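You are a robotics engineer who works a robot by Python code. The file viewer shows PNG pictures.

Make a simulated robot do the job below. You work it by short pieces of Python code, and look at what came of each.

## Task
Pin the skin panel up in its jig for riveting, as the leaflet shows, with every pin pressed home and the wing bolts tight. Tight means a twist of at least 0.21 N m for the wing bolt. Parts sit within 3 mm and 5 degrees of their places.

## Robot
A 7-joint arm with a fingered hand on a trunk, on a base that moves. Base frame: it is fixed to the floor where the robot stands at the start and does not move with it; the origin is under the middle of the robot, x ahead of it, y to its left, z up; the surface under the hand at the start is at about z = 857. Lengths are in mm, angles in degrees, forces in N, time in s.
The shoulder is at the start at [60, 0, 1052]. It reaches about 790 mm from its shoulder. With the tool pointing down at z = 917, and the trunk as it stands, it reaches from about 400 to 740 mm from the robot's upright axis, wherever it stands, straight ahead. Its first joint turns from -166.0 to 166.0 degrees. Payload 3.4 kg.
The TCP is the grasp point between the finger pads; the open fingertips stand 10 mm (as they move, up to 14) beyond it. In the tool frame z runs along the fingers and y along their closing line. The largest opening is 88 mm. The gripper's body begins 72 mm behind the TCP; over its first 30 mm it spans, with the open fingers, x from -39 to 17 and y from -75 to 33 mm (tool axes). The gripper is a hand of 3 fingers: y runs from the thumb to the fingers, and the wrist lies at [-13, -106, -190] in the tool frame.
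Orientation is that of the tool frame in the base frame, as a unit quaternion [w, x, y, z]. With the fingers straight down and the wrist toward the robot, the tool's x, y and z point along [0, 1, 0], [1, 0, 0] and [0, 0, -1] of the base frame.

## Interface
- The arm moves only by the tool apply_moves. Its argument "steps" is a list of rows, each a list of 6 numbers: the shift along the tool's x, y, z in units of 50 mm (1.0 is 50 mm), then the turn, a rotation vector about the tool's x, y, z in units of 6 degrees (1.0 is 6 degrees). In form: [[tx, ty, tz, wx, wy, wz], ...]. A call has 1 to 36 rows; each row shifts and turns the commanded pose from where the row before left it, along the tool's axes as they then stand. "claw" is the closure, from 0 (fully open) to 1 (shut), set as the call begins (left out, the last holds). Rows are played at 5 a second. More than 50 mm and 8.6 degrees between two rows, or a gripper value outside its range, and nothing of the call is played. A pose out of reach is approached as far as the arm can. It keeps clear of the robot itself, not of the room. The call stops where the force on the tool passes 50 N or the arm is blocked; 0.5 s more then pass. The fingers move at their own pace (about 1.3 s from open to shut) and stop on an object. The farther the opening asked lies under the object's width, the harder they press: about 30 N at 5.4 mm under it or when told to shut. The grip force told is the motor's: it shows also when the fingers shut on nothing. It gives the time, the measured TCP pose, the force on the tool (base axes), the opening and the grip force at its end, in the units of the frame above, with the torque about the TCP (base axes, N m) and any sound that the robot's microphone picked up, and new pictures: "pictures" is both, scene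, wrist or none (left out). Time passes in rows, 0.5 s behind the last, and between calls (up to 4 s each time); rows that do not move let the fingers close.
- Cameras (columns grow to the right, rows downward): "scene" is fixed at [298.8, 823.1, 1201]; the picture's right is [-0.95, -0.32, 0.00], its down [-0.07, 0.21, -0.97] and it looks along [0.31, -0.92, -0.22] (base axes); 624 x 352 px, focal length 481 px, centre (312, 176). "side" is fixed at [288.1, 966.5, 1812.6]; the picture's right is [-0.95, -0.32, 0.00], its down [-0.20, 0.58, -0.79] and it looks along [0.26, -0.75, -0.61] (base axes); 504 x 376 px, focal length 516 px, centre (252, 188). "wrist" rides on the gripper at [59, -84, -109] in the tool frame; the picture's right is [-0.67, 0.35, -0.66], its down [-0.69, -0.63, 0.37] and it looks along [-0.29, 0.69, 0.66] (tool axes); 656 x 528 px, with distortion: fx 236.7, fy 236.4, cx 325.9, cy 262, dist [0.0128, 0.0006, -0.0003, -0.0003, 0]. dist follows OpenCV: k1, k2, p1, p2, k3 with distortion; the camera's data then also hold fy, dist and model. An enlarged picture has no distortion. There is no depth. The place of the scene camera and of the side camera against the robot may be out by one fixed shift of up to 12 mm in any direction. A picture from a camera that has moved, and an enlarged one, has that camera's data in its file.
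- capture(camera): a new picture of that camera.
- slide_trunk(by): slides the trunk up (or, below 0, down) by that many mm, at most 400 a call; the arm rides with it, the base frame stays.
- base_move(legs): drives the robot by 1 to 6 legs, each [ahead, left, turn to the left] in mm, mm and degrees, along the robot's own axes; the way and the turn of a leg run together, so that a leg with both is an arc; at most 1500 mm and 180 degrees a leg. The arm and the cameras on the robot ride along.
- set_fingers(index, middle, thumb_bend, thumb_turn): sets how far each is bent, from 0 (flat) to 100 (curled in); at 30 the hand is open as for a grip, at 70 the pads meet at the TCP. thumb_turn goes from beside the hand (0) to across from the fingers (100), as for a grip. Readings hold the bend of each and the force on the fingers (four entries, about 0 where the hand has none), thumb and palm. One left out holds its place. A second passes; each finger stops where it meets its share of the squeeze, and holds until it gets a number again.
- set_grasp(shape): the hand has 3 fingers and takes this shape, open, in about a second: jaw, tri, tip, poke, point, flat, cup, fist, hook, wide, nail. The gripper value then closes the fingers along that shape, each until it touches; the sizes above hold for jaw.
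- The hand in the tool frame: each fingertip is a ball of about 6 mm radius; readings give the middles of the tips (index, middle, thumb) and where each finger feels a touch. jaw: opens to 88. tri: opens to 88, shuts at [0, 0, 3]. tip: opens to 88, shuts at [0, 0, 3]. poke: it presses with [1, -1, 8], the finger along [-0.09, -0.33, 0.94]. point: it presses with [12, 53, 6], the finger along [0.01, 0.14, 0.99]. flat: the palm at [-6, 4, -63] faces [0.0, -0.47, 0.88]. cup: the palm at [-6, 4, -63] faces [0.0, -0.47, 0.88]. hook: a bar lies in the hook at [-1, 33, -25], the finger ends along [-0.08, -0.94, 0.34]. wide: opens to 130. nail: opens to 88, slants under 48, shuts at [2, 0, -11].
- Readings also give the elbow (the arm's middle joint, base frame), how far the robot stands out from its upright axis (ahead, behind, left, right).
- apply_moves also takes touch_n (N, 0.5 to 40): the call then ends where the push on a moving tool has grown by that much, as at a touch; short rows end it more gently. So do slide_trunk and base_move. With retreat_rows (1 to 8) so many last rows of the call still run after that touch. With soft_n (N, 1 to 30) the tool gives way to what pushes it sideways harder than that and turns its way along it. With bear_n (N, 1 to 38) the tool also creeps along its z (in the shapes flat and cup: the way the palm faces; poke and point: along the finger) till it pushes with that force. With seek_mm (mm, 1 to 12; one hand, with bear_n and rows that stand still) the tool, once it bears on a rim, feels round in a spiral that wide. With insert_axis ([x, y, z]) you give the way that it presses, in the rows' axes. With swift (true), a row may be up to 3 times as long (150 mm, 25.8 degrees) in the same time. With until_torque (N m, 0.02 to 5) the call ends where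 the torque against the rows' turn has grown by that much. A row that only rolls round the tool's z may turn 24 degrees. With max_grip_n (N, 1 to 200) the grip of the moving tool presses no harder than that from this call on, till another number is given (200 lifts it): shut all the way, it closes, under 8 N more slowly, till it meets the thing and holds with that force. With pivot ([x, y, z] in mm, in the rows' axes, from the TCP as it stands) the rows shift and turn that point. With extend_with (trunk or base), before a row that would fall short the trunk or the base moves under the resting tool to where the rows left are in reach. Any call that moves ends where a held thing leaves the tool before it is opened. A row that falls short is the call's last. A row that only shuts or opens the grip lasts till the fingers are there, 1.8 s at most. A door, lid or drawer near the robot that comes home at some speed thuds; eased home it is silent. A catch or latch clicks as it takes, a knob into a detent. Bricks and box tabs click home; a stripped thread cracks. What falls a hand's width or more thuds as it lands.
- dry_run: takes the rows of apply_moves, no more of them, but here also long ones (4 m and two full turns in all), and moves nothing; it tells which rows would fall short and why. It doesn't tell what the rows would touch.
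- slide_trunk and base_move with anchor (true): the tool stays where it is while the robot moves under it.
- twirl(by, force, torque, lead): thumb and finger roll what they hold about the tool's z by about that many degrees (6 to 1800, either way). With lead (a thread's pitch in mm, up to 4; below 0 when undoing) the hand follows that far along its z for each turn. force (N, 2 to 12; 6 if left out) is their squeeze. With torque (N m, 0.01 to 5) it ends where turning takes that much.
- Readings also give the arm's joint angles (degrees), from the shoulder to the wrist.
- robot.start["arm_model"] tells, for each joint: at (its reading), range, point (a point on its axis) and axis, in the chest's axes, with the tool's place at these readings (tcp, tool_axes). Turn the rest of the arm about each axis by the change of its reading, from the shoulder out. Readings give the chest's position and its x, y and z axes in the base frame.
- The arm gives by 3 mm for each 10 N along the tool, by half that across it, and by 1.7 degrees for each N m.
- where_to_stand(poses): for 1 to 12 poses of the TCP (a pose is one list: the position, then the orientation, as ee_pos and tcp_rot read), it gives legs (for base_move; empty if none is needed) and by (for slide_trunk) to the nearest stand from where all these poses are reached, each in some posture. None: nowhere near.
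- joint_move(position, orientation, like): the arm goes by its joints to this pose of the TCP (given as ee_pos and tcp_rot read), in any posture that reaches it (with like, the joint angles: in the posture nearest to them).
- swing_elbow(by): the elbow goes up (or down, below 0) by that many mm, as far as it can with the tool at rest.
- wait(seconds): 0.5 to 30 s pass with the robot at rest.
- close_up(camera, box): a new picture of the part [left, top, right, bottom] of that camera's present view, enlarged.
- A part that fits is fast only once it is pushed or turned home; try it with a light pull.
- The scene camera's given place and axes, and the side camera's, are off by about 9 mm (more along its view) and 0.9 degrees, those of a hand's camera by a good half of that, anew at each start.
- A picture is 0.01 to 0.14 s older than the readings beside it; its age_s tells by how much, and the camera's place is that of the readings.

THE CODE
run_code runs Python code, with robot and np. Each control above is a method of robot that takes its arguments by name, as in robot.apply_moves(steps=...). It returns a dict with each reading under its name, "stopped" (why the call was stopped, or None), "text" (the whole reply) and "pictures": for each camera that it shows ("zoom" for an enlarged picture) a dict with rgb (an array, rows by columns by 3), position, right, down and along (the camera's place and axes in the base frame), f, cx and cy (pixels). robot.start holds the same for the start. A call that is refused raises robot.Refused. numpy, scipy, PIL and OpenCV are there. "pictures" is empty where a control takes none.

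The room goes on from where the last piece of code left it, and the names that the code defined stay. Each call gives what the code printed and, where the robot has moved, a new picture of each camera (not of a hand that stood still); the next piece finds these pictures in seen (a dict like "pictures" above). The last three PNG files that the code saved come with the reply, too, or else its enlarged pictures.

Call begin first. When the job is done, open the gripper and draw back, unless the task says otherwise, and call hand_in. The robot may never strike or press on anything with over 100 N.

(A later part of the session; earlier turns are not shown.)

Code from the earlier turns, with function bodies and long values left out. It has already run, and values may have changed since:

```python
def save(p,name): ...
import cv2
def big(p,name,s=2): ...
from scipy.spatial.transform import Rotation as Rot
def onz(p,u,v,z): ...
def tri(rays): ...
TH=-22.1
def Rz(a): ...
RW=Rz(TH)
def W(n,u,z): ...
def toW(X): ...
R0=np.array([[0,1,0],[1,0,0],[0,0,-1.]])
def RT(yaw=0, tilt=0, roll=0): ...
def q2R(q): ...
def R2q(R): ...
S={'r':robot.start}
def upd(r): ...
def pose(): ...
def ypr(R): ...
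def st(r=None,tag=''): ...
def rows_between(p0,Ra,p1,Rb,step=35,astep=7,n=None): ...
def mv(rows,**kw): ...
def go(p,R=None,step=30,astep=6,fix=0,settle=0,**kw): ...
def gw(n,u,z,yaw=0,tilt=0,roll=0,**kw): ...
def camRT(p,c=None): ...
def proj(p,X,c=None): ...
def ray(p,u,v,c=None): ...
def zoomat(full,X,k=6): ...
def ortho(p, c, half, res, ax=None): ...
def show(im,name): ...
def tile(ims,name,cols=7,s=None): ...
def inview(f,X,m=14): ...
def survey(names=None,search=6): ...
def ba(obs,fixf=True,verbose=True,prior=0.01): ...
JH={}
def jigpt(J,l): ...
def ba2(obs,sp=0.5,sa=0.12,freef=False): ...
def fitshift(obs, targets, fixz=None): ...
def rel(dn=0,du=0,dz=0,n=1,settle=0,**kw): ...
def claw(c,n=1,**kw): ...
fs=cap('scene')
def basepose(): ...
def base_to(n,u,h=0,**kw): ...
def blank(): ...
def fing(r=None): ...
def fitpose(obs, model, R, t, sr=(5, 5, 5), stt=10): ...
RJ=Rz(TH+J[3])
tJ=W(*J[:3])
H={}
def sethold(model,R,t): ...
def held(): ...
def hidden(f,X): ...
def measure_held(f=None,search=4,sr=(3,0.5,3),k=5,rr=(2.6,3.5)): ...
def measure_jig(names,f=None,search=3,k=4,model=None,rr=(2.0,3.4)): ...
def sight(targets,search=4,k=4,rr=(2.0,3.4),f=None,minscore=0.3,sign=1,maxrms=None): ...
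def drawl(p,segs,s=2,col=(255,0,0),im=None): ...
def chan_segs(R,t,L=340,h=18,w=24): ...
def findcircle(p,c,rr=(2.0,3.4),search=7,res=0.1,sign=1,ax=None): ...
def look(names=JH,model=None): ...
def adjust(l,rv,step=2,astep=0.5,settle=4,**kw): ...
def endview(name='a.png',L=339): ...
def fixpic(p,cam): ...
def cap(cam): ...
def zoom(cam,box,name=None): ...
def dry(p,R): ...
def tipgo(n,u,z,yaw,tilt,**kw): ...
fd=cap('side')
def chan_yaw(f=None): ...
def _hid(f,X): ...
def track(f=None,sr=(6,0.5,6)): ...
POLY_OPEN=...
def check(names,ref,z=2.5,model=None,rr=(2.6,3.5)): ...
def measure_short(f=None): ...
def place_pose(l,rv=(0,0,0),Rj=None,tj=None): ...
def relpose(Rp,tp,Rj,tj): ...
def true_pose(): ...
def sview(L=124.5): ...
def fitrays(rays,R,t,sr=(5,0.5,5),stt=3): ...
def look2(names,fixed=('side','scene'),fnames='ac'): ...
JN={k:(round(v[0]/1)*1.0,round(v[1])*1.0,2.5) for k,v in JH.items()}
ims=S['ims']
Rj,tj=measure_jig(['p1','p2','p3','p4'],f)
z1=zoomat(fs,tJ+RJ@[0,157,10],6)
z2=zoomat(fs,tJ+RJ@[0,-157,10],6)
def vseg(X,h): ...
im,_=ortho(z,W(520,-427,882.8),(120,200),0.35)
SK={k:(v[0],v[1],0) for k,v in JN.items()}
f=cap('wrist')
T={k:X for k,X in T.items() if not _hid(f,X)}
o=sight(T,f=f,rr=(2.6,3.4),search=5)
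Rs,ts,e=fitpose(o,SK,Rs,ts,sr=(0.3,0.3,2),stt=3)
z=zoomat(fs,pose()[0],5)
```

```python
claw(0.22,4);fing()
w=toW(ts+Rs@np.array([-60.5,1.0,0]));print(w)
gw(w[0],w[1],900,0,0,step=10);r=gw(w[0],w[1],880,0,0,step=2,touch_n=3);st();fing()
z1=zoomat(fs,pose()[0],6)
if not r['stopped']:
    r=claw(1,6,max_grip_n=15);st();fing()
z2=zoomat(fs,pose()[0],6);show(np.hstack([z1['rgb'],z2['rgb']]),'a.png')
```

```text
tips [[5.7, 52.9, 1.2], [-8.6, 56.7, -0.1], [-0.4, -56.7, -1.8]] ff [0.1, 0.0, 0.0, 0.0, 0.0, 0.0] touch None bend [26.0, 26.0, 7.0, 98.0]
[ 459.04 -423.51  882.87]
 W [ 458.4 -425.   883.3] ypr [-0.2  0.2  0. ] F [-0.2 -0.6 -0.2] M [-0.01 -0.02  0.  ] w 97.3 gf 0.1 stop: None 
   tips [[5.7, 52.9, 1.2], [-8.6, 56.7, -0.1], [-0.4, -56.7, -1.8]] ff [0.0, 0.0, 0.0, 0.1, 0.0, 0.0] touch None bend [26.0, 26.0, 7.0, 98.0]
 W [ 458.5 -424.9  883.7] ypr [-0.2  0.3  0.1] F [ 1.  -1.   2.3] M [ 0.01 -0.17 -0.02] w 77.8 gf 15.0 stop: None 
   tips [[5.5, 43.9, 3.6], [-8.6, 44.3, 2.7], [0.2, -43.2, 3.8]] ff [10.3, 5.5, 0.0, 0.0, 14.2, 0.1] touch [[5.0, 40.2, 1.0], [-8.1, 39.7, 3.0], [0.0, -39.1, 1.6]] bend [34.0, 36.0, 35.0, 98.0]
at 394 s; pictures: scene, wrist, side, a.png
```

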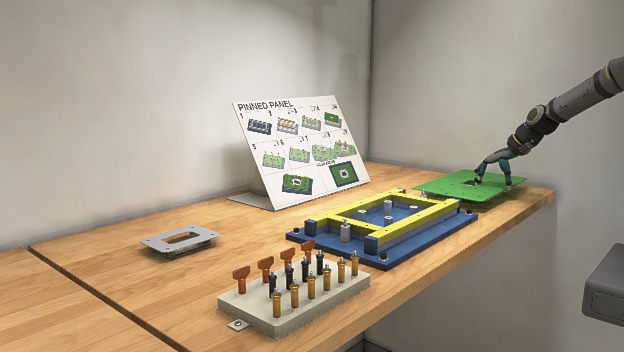

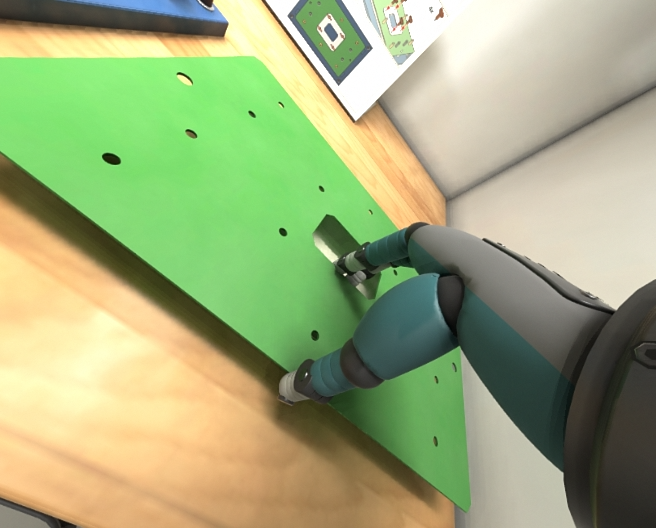

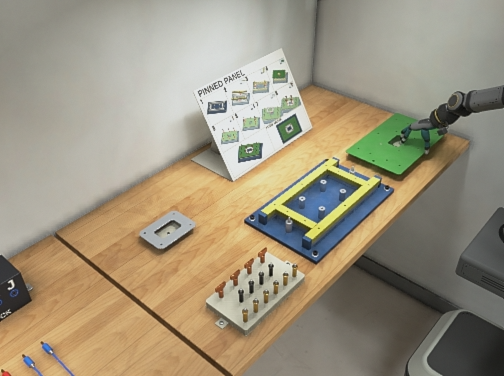

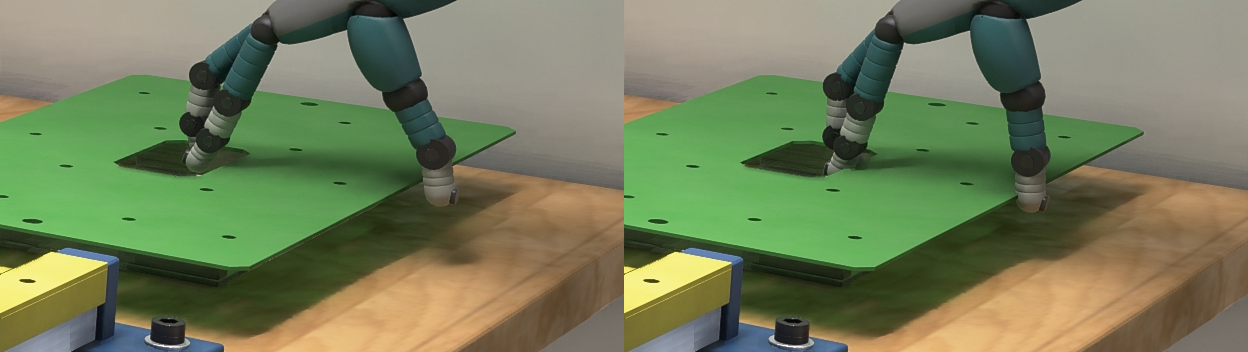

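```python
claw(0.28,4);rel(dz=-3,du=0.8,n=2,settle=1);st()
r=claw(1,6,max_grip_n=18);st();fing()
sethold(SK,Rs,ts)
def skin_meas(names=('F1','F2','F3','B1','sL1','sL2','p1','p2','sR1'),search=6,f=None):
    f=f or cap('wrist');R,t=held();S['ax']=(R[:,0],R[:,1])
    T={k:t+R@np.array(SK[k]) for k in names};T={k:X for k,X in T.items() if not _hid(f,X)}
    o=sight(T,f=f,rr=(2.7,3.2),search=search,k=3);S['ax']=None
    R,t,e=fitpose(o,SK,R,t,sr=(3,3,3),stt=3);sethold(SK,R,t)
    print('skin',list(o),'t_tool',H['t'],'Rtool',np.degrees(Rot.from_matrix(R0@H['R']).as_rotvec()),'world',toW(t),np.degrees(Rot.from_matrix(RW.T@R).as_rotvec()),round(e,3))
    return R,t
skin_meas()
rel(dz=6,n=6,settle=5);st();fing();skin_meas(search=9)
show(np.hstack(S['ims']),'b.png');z2=zoomat(fs,pose()[0],4);save(z2,'a.png')
```

```text
W [ 458.2 -423.4  878.7] ypr [-0.1 -0.   0. ] F [ 0.9 -0.3  0.6] M [ 0.   -0.03 -0.04] w 92.9 gf 0.0 stop: None 
 W [ 458.4 -423.8  879. ] ypr [-0.1 -0.1 -0.1] F [0.1 0.9 0.8] M [0.03 0.09 0.04] w 75.4 gf 17.6 stop: None 
   tips [[4.6, 43.6, 3.8], [-9.2, 41.2, 4.3], [0.2, -43.3, 2.7]] ff [12.5, 6.2, 0.0, 0.0, 17.9, 0.1] touch [[5.2, 40.0, -2.6], [-9.1, 39.1, -0.8], [1.8, -39.9, -3.5]] bend [36.0, 38.0, 35.0, 98.0]
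skin ['F1', 'F2', 'F3', 'sL1', 'sL2', 'p1', 'p2', 'sR1'] t_tool [-0.01 60.19 -3.63] Rtool [-0.02 -0.05 -0.23] world [ 518.6  -423.91  882.57] [ 0.08  0.01 -0.34] 0.024
 W [ 458.4 -424.2  885. ] ypr [-0.1 -0.1 -0.1] F [-0.2  0.4 -3.3] M [ 0.08  0.18 -0.02] w 74.5 gf 17.8 stop: None 
   tips [[4.6, 43.6, 3.8], [-9.2, 41.2, 4.3], [0.4, -43.1, 3.1]] ff [12.6, 7.5, 0.0, 0.0, 19.0, 0.0] touch [[4.9, 39.9, -2.3], [-9.4, 40.2, -0.5], [0.1, -38.8, -2.9]] bend [36.0, 38.0, 37.0, 98.0]
skin ['F1', 'F2', 'F3', 'sL1', 'sL2', 'p1', 'p2', 'sR1'] t_tool [-0.29 60.32 -2.21] Rtool [-1.24  1.24 -0.3 ] world [ 518.7  -424.71  887.08] [-1.1   1.37 -0.49] 0.055
at 402 s; pictures: scene, wrist, side, b.png, a.png
```

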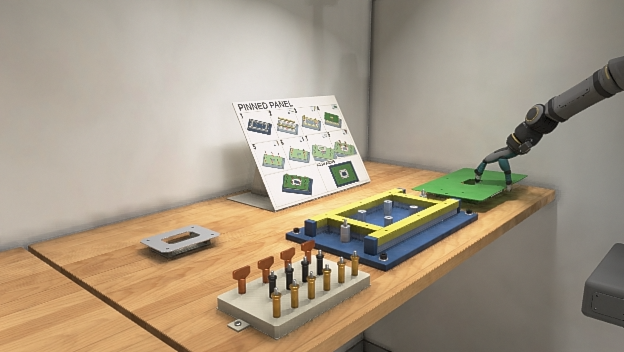

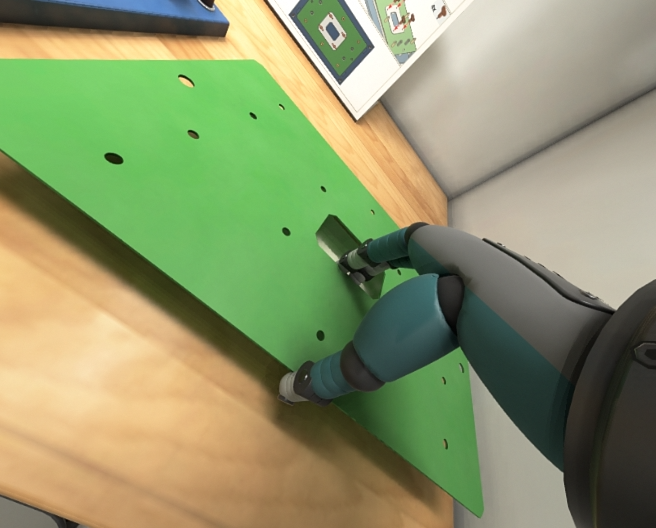

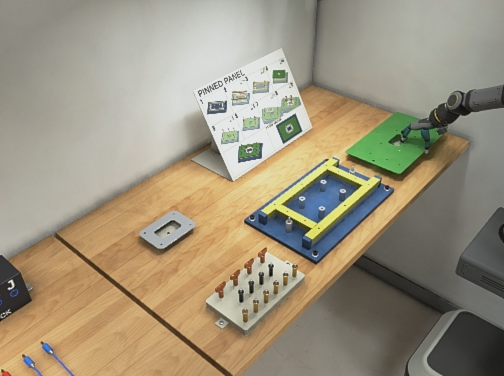

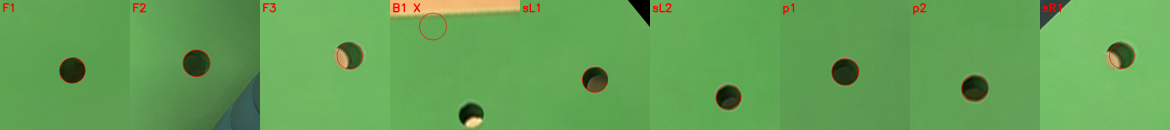

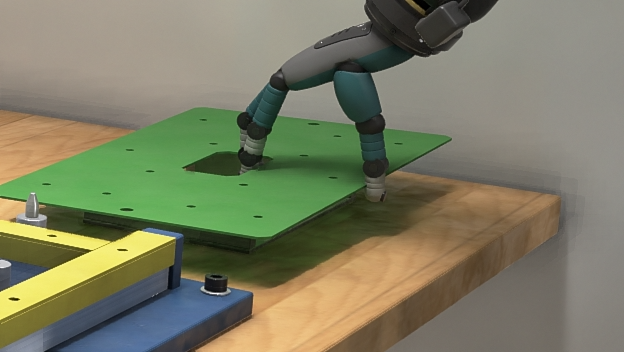

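```python
rel(dz=15,n=8,settle=3);st();fing()
for i in range(3):
    upd(robot.wait(seconds=1.5));skin_meas(names=('F1','F2','F3','sL1','p1','p2'),search=9)
fing();z2=zoomat(fs,pose()[0],4);save(z2,'a.png')
```

```text
W [ 458.6 -424.5  900.5] ypr [-0.1 -0.1 -0.1] F [-0.2  0.4 -2.9] M [-0.    0.22  0.  ] w 74.4 gf 18.4 stop: None 
   tips [[4.6, 43.6, 3.8], [-9.2, 41.2, 4.3], [0.4, -43.1, 3.1]] ff [12.4, 6.6, 0.0, 0.0, 18.5, 0.1] touch [[5.4, 40.1, -0.5], [-8.5, 39.8, -1.7], [-0.3, -39.4, -2.5]] bend [36.0, 38.0, 37.0, 98.0]
skin ['F2', 'p1'] t_tool [ 0.75 61.67  0.71] Rtool [-8.08  1.7   1.34] world [ 520.29 -423.89  899.55] [-8.13  1.83  1.27] 0.003
skin ['F1', 'F2', 'F3', 'sL1', 'p1', 'p2'] t_tool [ 0.2  60.43 -1.1 ] Rtool [-9.92  1.87 -0.07] world [ 519.05 -424.43  901.37] [-9.98  2.   -0.14] 0.016
skin ['F1', 'F2', 'F3', 'sL1', 'p1', 'p2'] t_tool [ 0.24 60.66 -1.22] Rtool [-10.01   1.88   0.18] world [ 519.29 -424.41  901.49] [-10.06   2.01   0.1 ] 0.026
   tips [[4.6, 43.6, 3.8], [-9.2, 41.2, 4.3], [0.4, -43.1, 3.1]] ff [12.6, 6.9, 0.1, 0.0, 19.1, 0.0] touch [[5.3, 40.5, -0.7], [-9.3, 40.4, -1.2], [0.3, -39.1, -2.8]] bend [35.0, 38.0, 37.0, 98.0]
at 409 s; pictures: scene, wrist, side, a.png
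```

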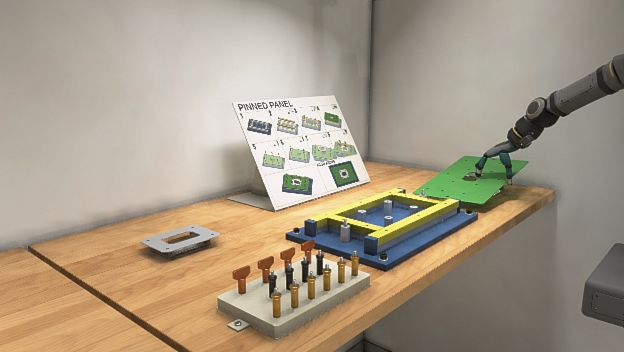

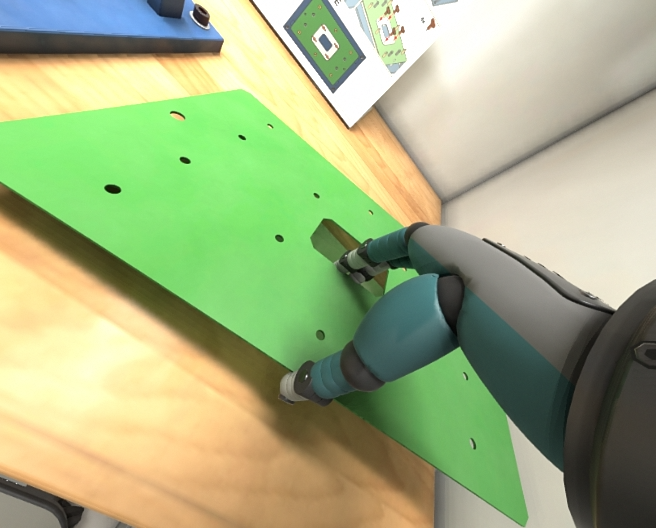

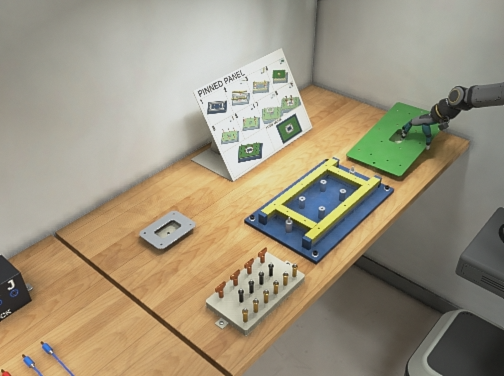

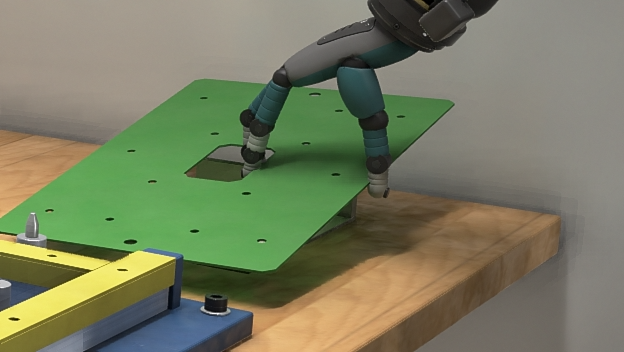

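```python
r=rel(dz=-19,n=16,touch_n=6);st()
r=rel(dz=-2,n=3,settle=2);st();fing()
z1=zoomat(fs,pose()[0],4)
claw(0.25,4);st();rel(dz=50,n=5);claw(0.22,2)
gw(580,-421,935,0,0,step=20,settle=1);st()
f=cap('wrist');Rs,ts=Rz(TH-0.3),W(519,-424,882.6)
T={k:ts+Rs@np.array(v) for k,v in SK.items()};T={k:X for k,X in T.items() if not _hid(f,X)}
o=sight(T,f=f,rr=(2.7,3.2),search=6);Rs,ts,e=fitpose(o,SK,Rs,ts,sr=(0.3,0.3,2),stt=3);print(list(o),toW(ts),np.degrees(Rot.from_matrix(RW.T@Rs).as_rotvec()),e)
z2=zoomat(fs,pose()[0],4);show(np.hstack([z1['rgb'],z2['rgb']]),'a.png')
```

```text
W [ 457.7 -424.1  880.7] ypr [-0.1 -0.   0. ] F [-0.7 -0.9 -1.7] M [0.02 0.11 0.  ] w 75.8 gf 18.0 stop: None 
 W [ 457.2 -424.3  880.2] ypr [-0.2  0.2  0. ] F [ 0.6 -0.1 -1.8] M [ 0.04  0.05 -0.03] w 75.0 gf 17.5 stop: None 
   tips [[5.2, 44.4, 3.5], [-9.2, 41.2, 4.3], [0.1, -42.8, 2.9]] ff [12.9, 7.3, 0.1, 0.0, 18.8, 0.0] touch [[4.9, 40.9, -2.7], [-9.2, 40.0, 0.1], [0.5, -38.8, -2.2]] bend [35.0, 38.0, 37.0, 98.0]
 W [ 457.5 -424.7  880. ] ypr [-0.2  0.1 -0.1] F [ 0.6  0.4 -0.2] M [-0.02  0.01 -0.04] w 94.7 gf 0.0 stop: None 
 W [ 580.5 -422.8  934.5] ypr [-0.1 -0.3  0. ] F [ 0.2 -0.6 -0.3] M [-0.04 -0.01 -0.01] w 97.3 gf 0.1 stop: None 
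['B1', 'B2', 'B3', 'sL2', 'sR2', 'p1', 'p2'] [ 518.67 -424.61  882.36] [ 0.04 -0.05 -0.66] 0.016832582521324052
at 425 s; pictures: scene, wrist, side, a.png
```

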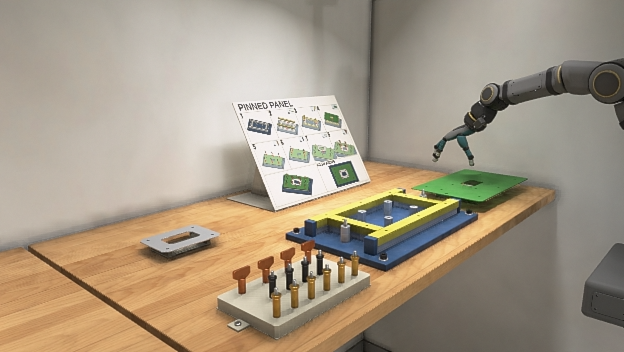

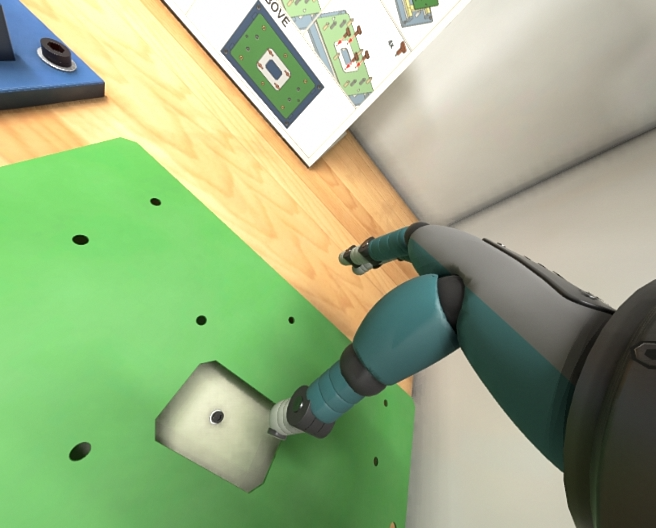

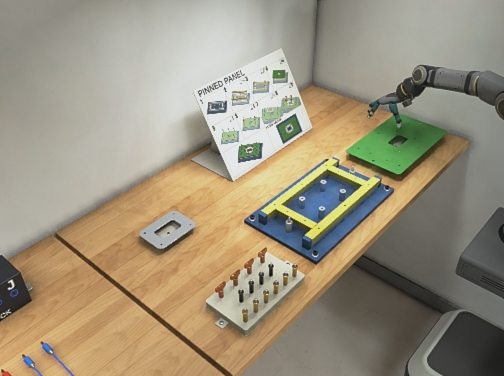

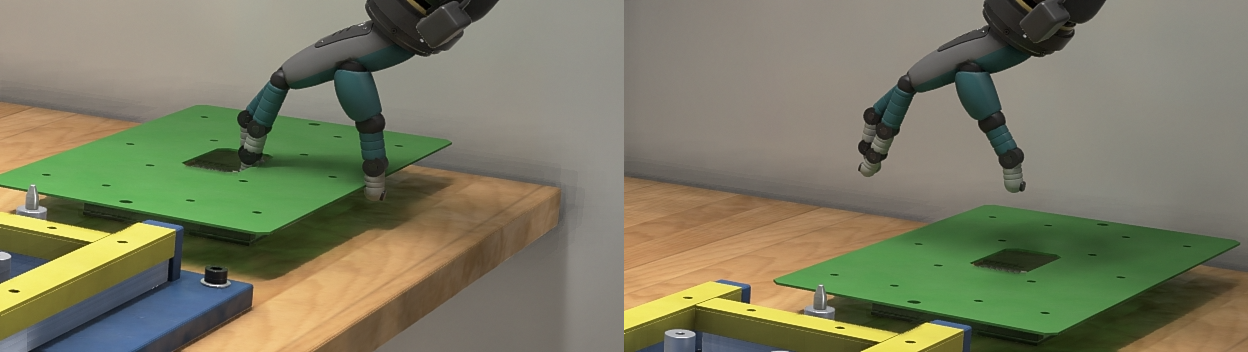

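```python
w=toW(ts+Rs@np.array([60.5,2.5,0]));print(w)
gw(w[0],w[1],900,-0.6,0,step=10,settle=1);r=gw(w[0],w[1],880,-0.6,0,step=2,touch_n=3);st();fing()
sethold(SK,Rs,ts);NK=('B1','B2','B3','sL2','p2','sR2','p1');skin_meas(NK)
d=H['t']-np.array([-2.5,-60.5,-2.5]);print(d)
mv([[float(x)/50 for x in d]+[0,0,0],[0]*6]);skin_meas(NK)
r=claw(1,6,max_grip_n=18);st();fing();skin_meas(NK)
rel(dz=6,n=6,settle=5);st();fing();skin_meas(NK,search=9)
z2=zoomat(fs,pose()[0],4);save(z2,'a.png')
```

```text
[ 579.19 -422.8   882.42]
 W [ 579.4 -422.6  879.9] ypr [-0.7  0.1  0.6] F [-0.3 -0.1  0.2] M [-0.02  0.02  0.03] w 97.3 gf 0.0 stop: None 
   tips [[5.1, 53.8, 0.3], [-9.3, 56.8, 0.2], [0.0, -56.8, -2.6]] ff [0.1, 0.0, 0.0, 0.1, 0.1, 0.0] touch None bend [26.0, 26.0, 7.0, 98.0]
skin ['B1', 'B2', 'B3', 'sL2', 'p2', 'sR2', 'p1'] t_tool [ -2.8  -61.19  -3.17] Rtool [-0.39  0.11  0.01] world [ 518.12 -424.62  882.87] [ 0.11 -0.06 -0.72] 0.011
[-0.3  -0.69 -0.67]
skin ['B1', 'B2', 'B3', 'sL2', 'p2', 'sR2', 'p1'] t_tool [ -2.63 -60.53  -2.8 ] Rtool [-0.37  0.09  0.01] world [ 517.69 -424.68  882.49] [ 0.03 -0.1  -0.73] 0.009
 W [ 578.  -423.   880.1] ypr [-0.7 -0.3  0.3] F [-0.1 -0.5  1. ] M [ 0.04  0.25 -0.01] w 75.0 gf 17.7 stop: None 
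   tips [[4.6, 39.8, 4.6], [-9.5, 38.4, 3.5], [-0.1, -46.9, 1.9]] ff [10.2, 7.9, 0.0, 0.0, 17.9, 0.0] touch [[5.0, 37.0, -1.7], [-8.9, 37.9, -1.8], [-0.3, -41.5, -2.0]] bend [38.0, 41.0, 33.0, 98.0]
skin ['B1', 'B2', 'B3', 'sL2', 'p2', 'sR2', 'p1'] t_tool [ -2.48 -63.55  -2.48] Rtool [-0.38 -0.58  0.  ] world [ 514.45 -424.71  882.87] [-0.   -0.3  -0.72] 0.015
 W [ 577.8 -422.6  886.2] ypr [-0.6 -0.5  0.3] F [0.6 1.3 1. ] M [0.07 0.32 0.07] w 74.6 gf 18.2 stop: None 
   tips [[4.0, 39.0, 3.6], [-9.7, 37.0, 3.0], [-0.1, -46.9, 1.9]] ff [9.1, 7.7, 0.1, 0.1, 16.4, 0.1] touch [[4.8, 35.8, -2.2], [-8.6, 36.6, -1.1], [1.4, -42.6, 1.3]] bend [39.0, 42.0, 33.0, 98.0]
skin ['B1', 'B2', 'B3', 'sL2', 'p2', 'sR2', 'p1'] t_tool [ -2.42 -64.     1.69] Rtool [-0.43 -3.14 -0.04] world [ 513.79 -424.17  884.96] [ 0.02 -2.72 -0.76] 0.066
at 434 s; pictures: scene, wrist, side, a.png
```

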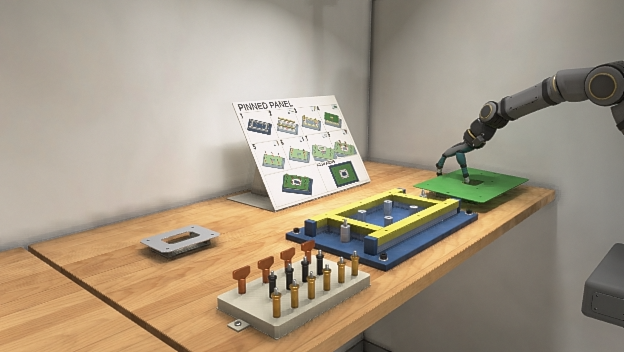

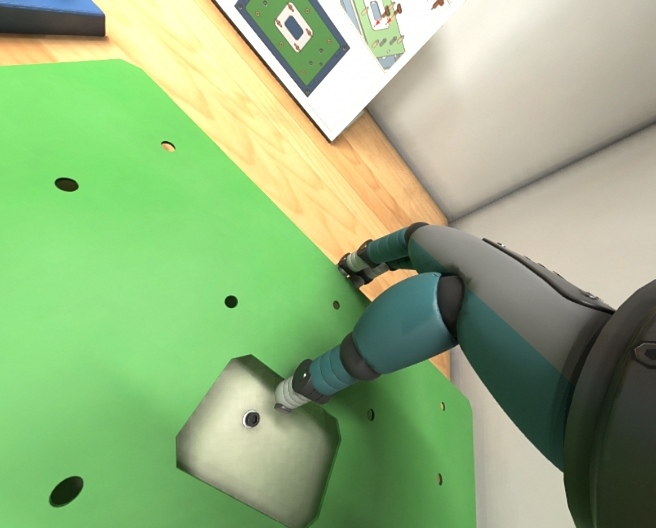

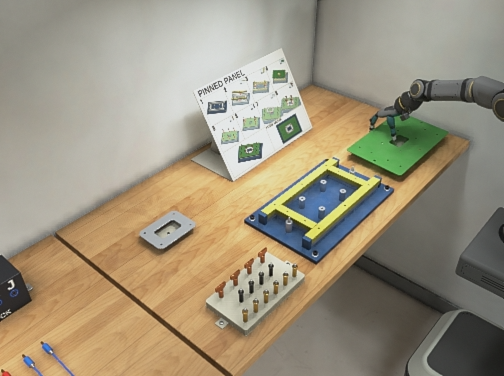

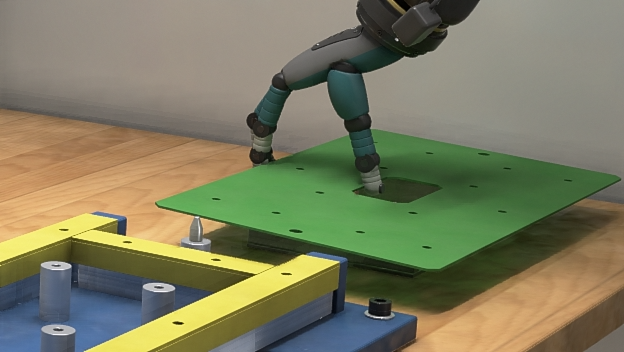

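```python
z1=zoomat(fs,pose()[0]+[0,0,10],6);fw=cap('wrist');p,Rt=pose()
z2=zoomat(fw,p+Rt@np.array([0,-45,-5]),5);z3=zoomat(fw,p+Rt@np.array([0,40,-5]),6)
big(z1,'a.png');show(np.hstack([z2['rgb'],z3['rgb']]),'b.png')
rel(dz=-5,n=5,settle=1);st();fing()
```

```text
W [ 579.8 -422.3  883.3] ypr [-0.6 -0.7  0.3] F [ 2.3 -0.1  2.1] M [0.03 0.55 0.03] w 74.9 gf 17.9 stop: None 
   tips [[4.0, 39.0, 3.6], [-9.7, 37.0, 3.0], [-0.1, -46.9, 1.9]] ff [9.6, 9.5, 0.1, 0.0, 17.7, 0.0] touch [[5.3, 36.5, -1.2], [-9.5, 35.9, -1.1], [0.1, -43.0, -0.4]] bend [39.0, 42.0, 33.0, 98.0]
at 435 s; pictures: scene, wrist, side, a.png, b.png
```

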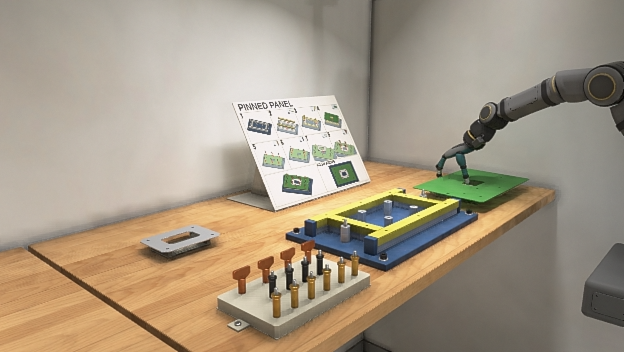

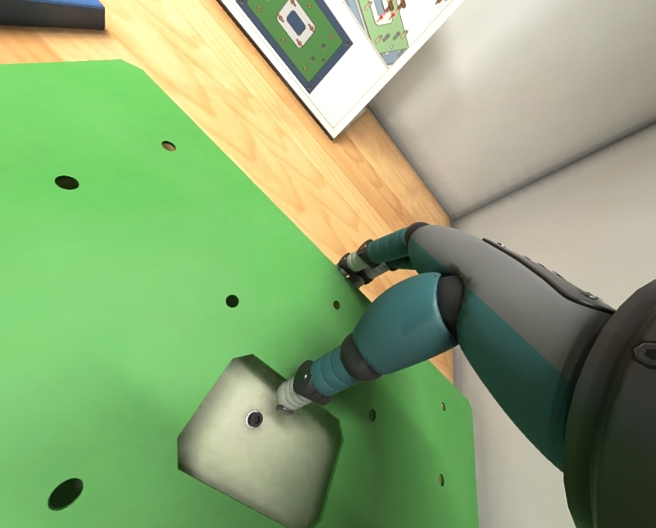

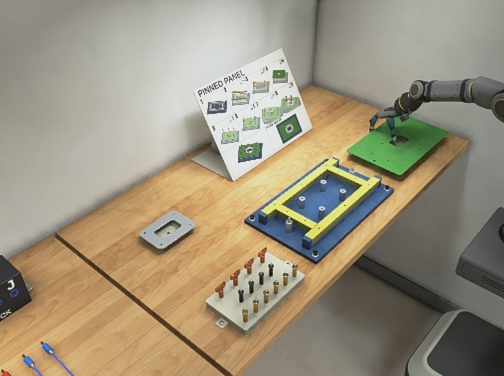

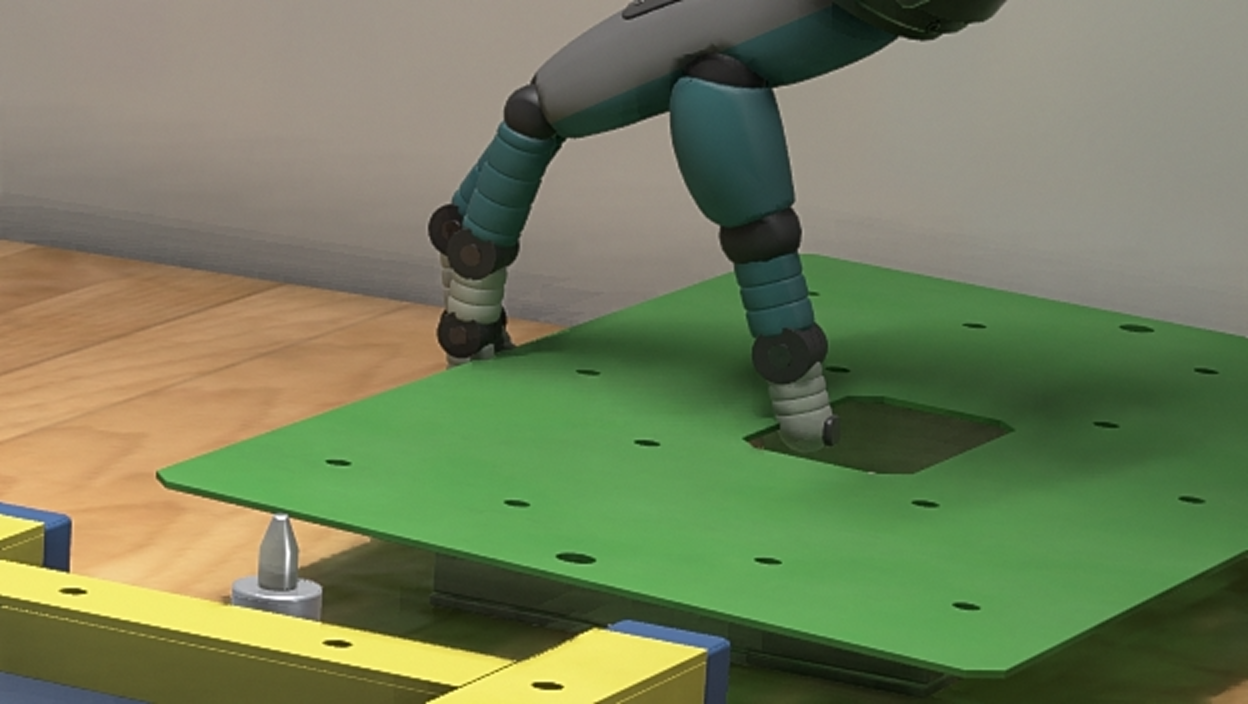

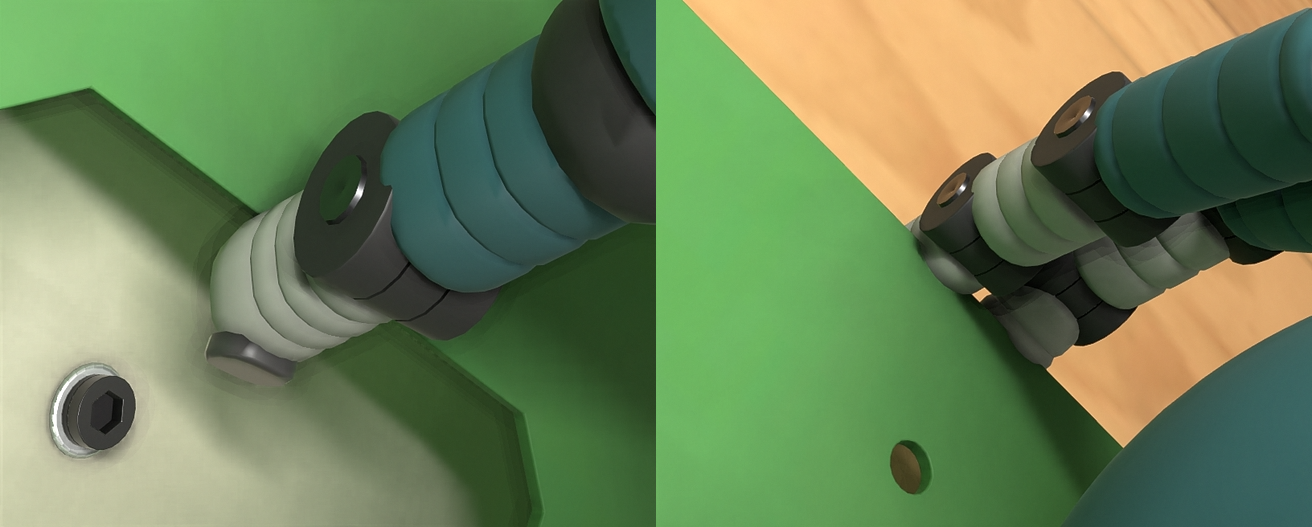

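```python
def loads(yt,yf,n=1.2):
    r=upd(robot.wait(seconds=n));F=toW(r['ft_force']);M=toW(r['moment'])
    A=np.array([[1,1],[yt,yf]]);f=np.linalg.solve(A,[-F[2],M[1]*1000])
    print('z',round(r['ee_pos'][2],1),'F',F.round(1),'M',M.round(2),'thumb,fingers up',f.round(1),'ff',r['finger forces'],'touch',r.get('touch'))
def quick(names):
    f=cap('wrist');R,t=held();S['ax']=(R[:,0],R[:,1]);o={}
    for k in names:
        X=t+R@np.array(SK[k]);d=findcircle(f,X,rr=(2.7,3.2),search=10,res=0.2);d['p']=f
        if d['score']>0.5: o[k]=d
    S['ax']=None;R,t,e=fitpose(o,SK,R,t,sr=(5,5,3),stt=3);sethold(SK,R,t)
    print('     t_tool',H['t'],'Rtool',np.degrees(Rot.from_matrix(R0@H['R']).as_rotvec()),len(o),round(e,2))
NQ=('B1','B2','sL2','p2','p1')
quick(NQ);loads(-42,37)
for i in range(5):
    rel(dz=1.5,n=2);loads(-42,37);quick(NQ)
    if S['r']['touch'][2] is None or S['r']['touch'][2][2]>4: break
blank()
```

```text
t_tool [ -2.46 -64.17  -0.22] Rtool [-0.44 -1.84 -0.15] 5 0.03
z 883.2 F [ 2.  -0.4  3.6] M [0.06 0.52 0.05] thumb,fingers up [-8.3  4.7] ff [9.6, 9.4, 0.0, 0.1, 17.8, 0.0] touch [[4.9, 35.6, -0.9], [-9.5, 36.4, -1.4], [-0.5, -43.1, 0.3]]
z 883.9 F [ 1.1 -0.5  3.2] M [0.1  0.49 0.08] thumb,fingers up [-7.8  4.6] ff [9.0, 8.5, 0.0, 0.1, 16.2, 0.1] touch [[4.7, 36.1, -1.2], [-8.8, 35.2, -0.1], [0.9, -43.4, -0.4]]
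     t_tool [ -2.08 -64.4    0.2 ] Rtool [-0.46 -2.11 -0.34] 5 0.02
z 883.6 F [ 1.2 -0.1  1.9] M [0.05 0.41 0.01] thumb,fingers up [-6.1  4.2] ff [9.0, 8.3, 0.0, 0.1, 15.7, 0.0] touch [[5.0, 36.5, -0.7], [-9.1, 36.1, -1.1], [0.0, -43.4, 0.9]]
     t_tool [ -2.26 -64.36   0.8 ] Rtool [-0.44 -2.52 -0.28] 5 0.01
z 885.8 F [-0.1  0.3  1.5] M [0.05 0.4  0.06] thumb,fingers up [-5.8  4.3] ff [9.0, 7.4, 0.0, 0.0, 16.0, 0.0] touch [[5.9, 36.3, -0.9], [-10.0, 36.1, -1.0], [-0.5, -43.5, 0.5]]
     t_tool [ -1.87 -64.72   1.34] Rtool [-0.45 -2.8  -0.32] 5 0.02
z 887.3 F [ 0.7 -0.3 -0.3] M [0.03 0.23 0.03] thumb,fingers up [-2.7  3. ] ff [9.1, 6.6, 0.0, 0.0, 14.8, 0.1] touch [[4.4, 36.0, -0.9], [-10.2, 36.0, -0.6], [0.3, -43.1, 0.9]]
     t_tool [ -2.36 -64.61   1.88] Rtool [-0.36 -3.53 -0.23] 4 0.01
z 888.2 F [ 1.  -0.6  0.5] M [ 0.06  0.22 -0.01] thumb,fingers up [-3.   2.5] ff [8.9, 6.4, 0.0, 0.1, 14.2, 0.1] touch [[4.9, 35.8, -1.3], [-9.2, 34.7, -0.6], [0.0, -43.4, 1.5]]
     t_tool [ -2.36 -64.74   2.55] Rtool [-0.32 -3.91 -0.01] 4 0.01
at 446 s; pictures: scene, wrist, side, z.png
```

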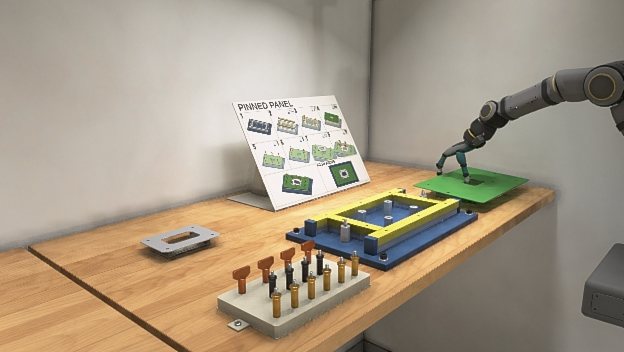

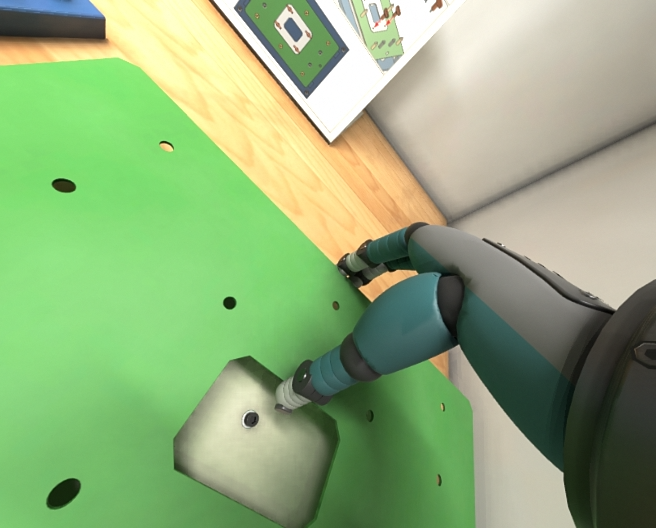

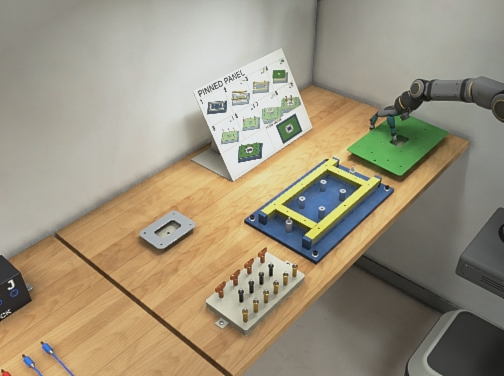

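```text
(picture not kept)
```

```python
def thumbpic():
    p,Rt=pose();return zoom('wrist',[250,360,359,448])['rgb'][::2,::2]
tp_=[thumbpic()]
for i in range(6):
    rel(dz=2,n=2);loads(-42,37);quick(NQ)
    if i%2==1: tp_.append(thumbpic())
    if S['r'].get('touch') is None or S['r']['touch'][2] is None or S['r']['touch'][2][2]>5.5: break
show(np.hstack(tp_),'a.png');fing()
```

```text
z 889.9 F [0.1 0.7 0.2] M [ 0.06  0.22 -0.03] thumb,fingers up [-2.9  2.7] ff [8.5, 5.9, 0.0, 0.0, 14.1, 0.0] touch [[4.1, 35.5, -2.3], [-9.1, 34.9, -2.1], [-0.2, -44.4, 1.6]]
     t_tool [ -1.91 -64.91   3.36] Rtool [-0.32 -4.51 -0.21] 4 0.01
z 892.4 F [0.1 0.4 0.5] M [-0.05 -0.    0.01] thumb,fingers up [-0.2 -0.3] ff [0.1, 0.0, 0.0, 0.0, 0.0, 0.0] touch None
code24:11: RuntimeWarning: invalid value encountered in scalar divide
  return R@Rot.from_rotvec(np.radians(f.x[3:])).as_matrix(),t+f.x[:3],np.sqrt((f.fun[:-6]**2).sum()/len(obs))*0.06
     t_tool [ -1.91 -64.91   3.36] Rtool [-0.32 -4.51 -0.21] 0 nan
   tips [[5.3, 7.8, 1.4], [-9.6, 4.2, -0.3], [1.6, -3.2, -1.7]] ff [0.1, 0.0, 0.0, 0.0, 0.0, 0.0] touch None bend [71.0, 71.0, 82.0, 100.0]
at 450 s; pictures: scene, wrist, side, a.png
```

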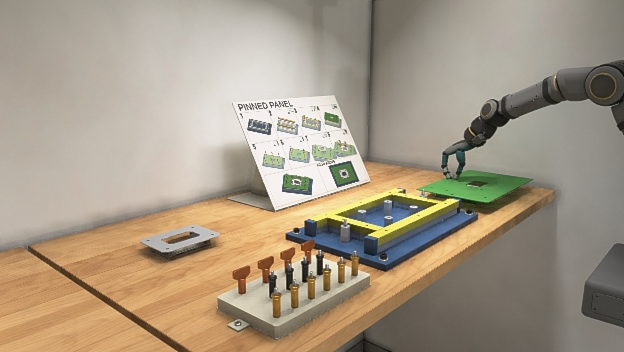

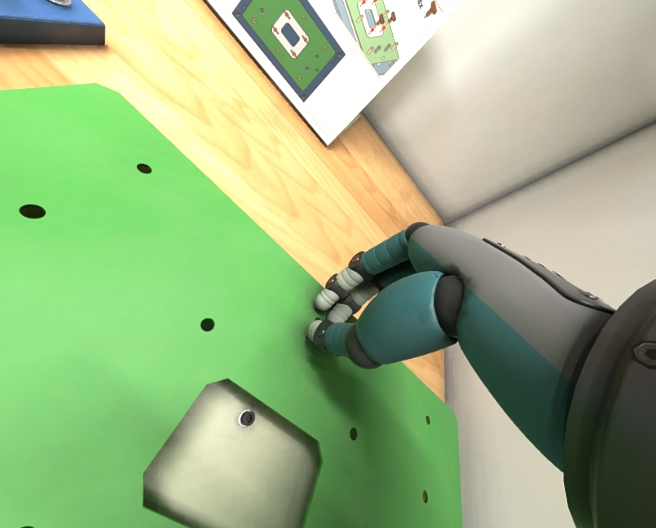

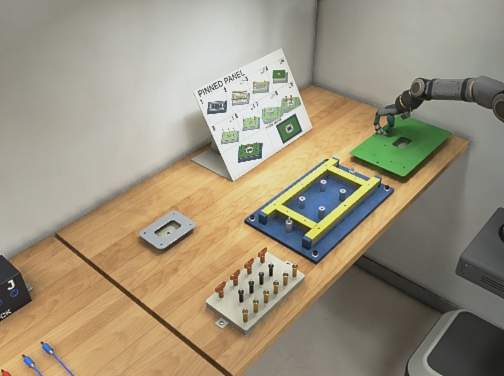

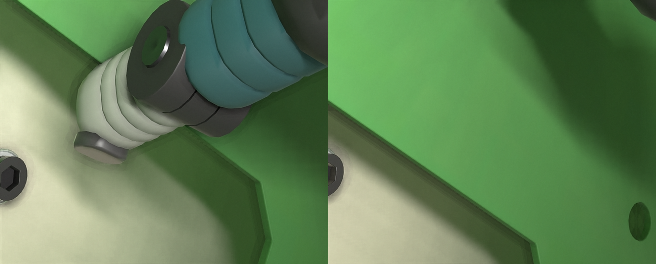

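```python
rel(dz=60,n=4);r=upd(robot.set_grasp(shape='jaw'))
gw(520,-380,1050,0,0);base_to(-40,0)
gw(430,100,1120,30.3,0,settle=1);st()
def sideview(tag,x=5,res=0.25):
    p,Rt=pose();c=p+Rt@np.array([x,-5,-30]);z=zoomat(fs,c,6)
    im,X=ortho(z,c,(50,70),res,(-Rt[:,2],Rt[:,1]));im=im.copy()
    for y in range(-70,70,10):
        j=int(round((65-y)/res));cv2.line(im,(j,0),(j,im.shape[0]),(0,0,255) if y==0 else (150,150,255),1)
    for zz in range(-80,21,10):
        i=int(round((zz+80)/res));cv2.line(im,(0,i),(im.shape[1],i),(0,0,255) if zz==0 else (150,150,255),1)
    for t,c_ in zip(S['r']['fingertips'],((255,0,0),(0,200,0),(255,0,255))): cv2.circle(im,(int((65-t[1])/res),int((t[2]+80)/res)),3,c_,-1)
    cv2.putText(im,tag,(5,20),0,0.7,(255,0,0),2);print(tag,S['r']['fingertips'],S['r']['bend'])
    return im
def setf(wait=1.5,**kw):
    upd(robot.set_fingers(**kw));return upd(robot.wait(seconds=wait))
ims=[]
for b,t in ((60,30),(70,20),(76,10),(82,0)):
    setf(index=b,middle=b,thumb_bend=t,thumb_turn=100);ims.append(sideview(f'{b} t{t}'))
tile(ims,'a.png',cols=2)
```

```text
STOPPED stopped in row 2: the held thing left the tool; the commanded pose is now the measured one
base [-39.6  -0.1   0.1] None
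 W [ 430.5  101.6 1119.2] ypr [30.1 -0.  -0.2] F [-0.  -1.   0.6] M [0.03 0.02 0.01] w 88.0 gf 0.0 stop: None 
60 t30 [[4.4, 16.9, 4.1], [-9.6, 17.0, 2.4], [0.1, -49.6, 1.1]] [59.0, 60.0, 34.0, 97.0]
70 t20 [[5.0, 5.4, 2.5], [-9.6, 5.8, 2.7], [0.1, -56.1, -2.2]] [70.0, 70.0, 20.0, 97.0]
76 t10 [[3.7, -5.0, -5.1], [-8.2, -4.1, -7.4], [0.2, -63.0, -3.8]] [76.0, 76.0, 9.0, 96.0]
82 t0 [[4.4, -12.0, -16.1], [-9.2, -8.9, -18.7], [1.6, -65.8, -6.9]] [82.0, 82.0, 0.0, 98.0]
at 469 s; pictures: scene, wrist, side, a.png
```

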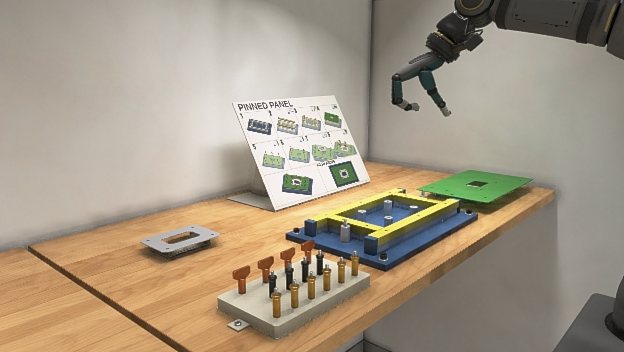

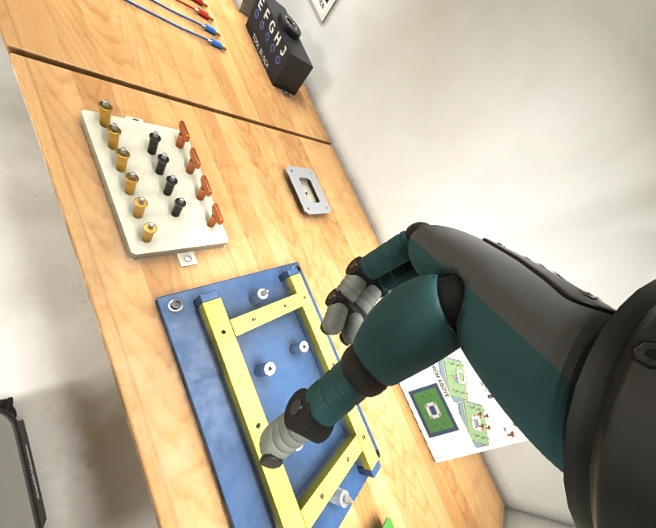

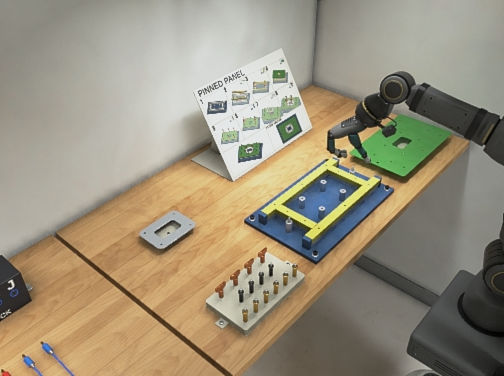

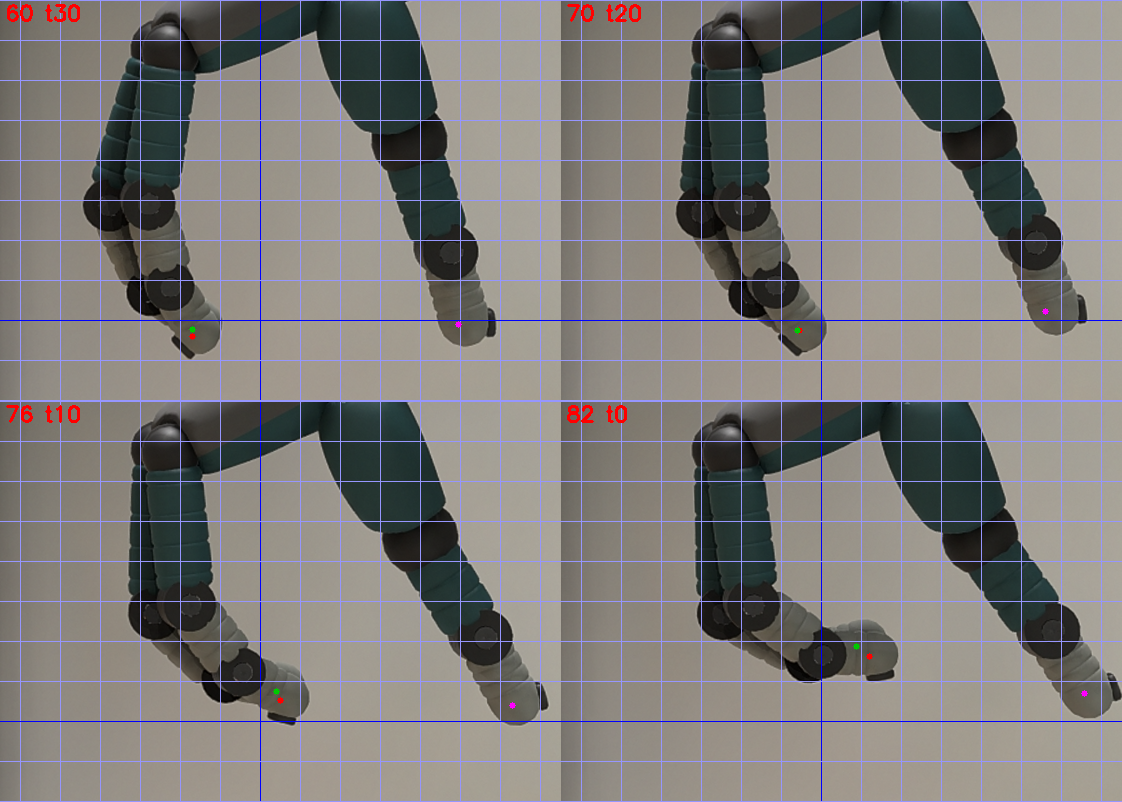

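```python
mv([[0]*6],max_grip_n=200)
ims=[]
setf(index=80,middle=80,thumb_bend=0,thumb_turn=100);ims.append(sideview('80 index plane'));ims.append(sideview('80 middle plane',x=-9))
tile(ims,'a.png',cols=2)
def up(y,z,t): t=np.radians(t);return (y*np.cos(t)-z*np.sin(t), -z*np.cos(t)-y*np.sin(t))
for t in (16,20,25):
    print(t,[np.round(up(a[1],a[2],t),1) for a in S['r']['fingertips']])
```

```text
80 index plane [[4.2, -9.8, -12.2], [-7.6, -9.3, -14.2], [1.6, -65.8, -6.9]] [80.0, 80.0, 0.0, 98.0]
80 middle plane [[4.2, -9.8, -12.2], [-7.6, -9.3, -14.2], [1.6, -65.8, -6.9]] [80.0, 80.0, 0.0, 98.0]
16 [array([-6.1, 14.4]), array([-5. , 16.2]), array([-61.3,  24.8])]
20 [array([-5. , 14.8]), array([-3.9, 16.5]), array([-59.5,  29. ])]
25 [array([-3.7, 15.2]), array([-2.4, 16.8]), array([-56.7,  34.1])]
at 472 s; pictures: scene, wrist, side, a.png
```

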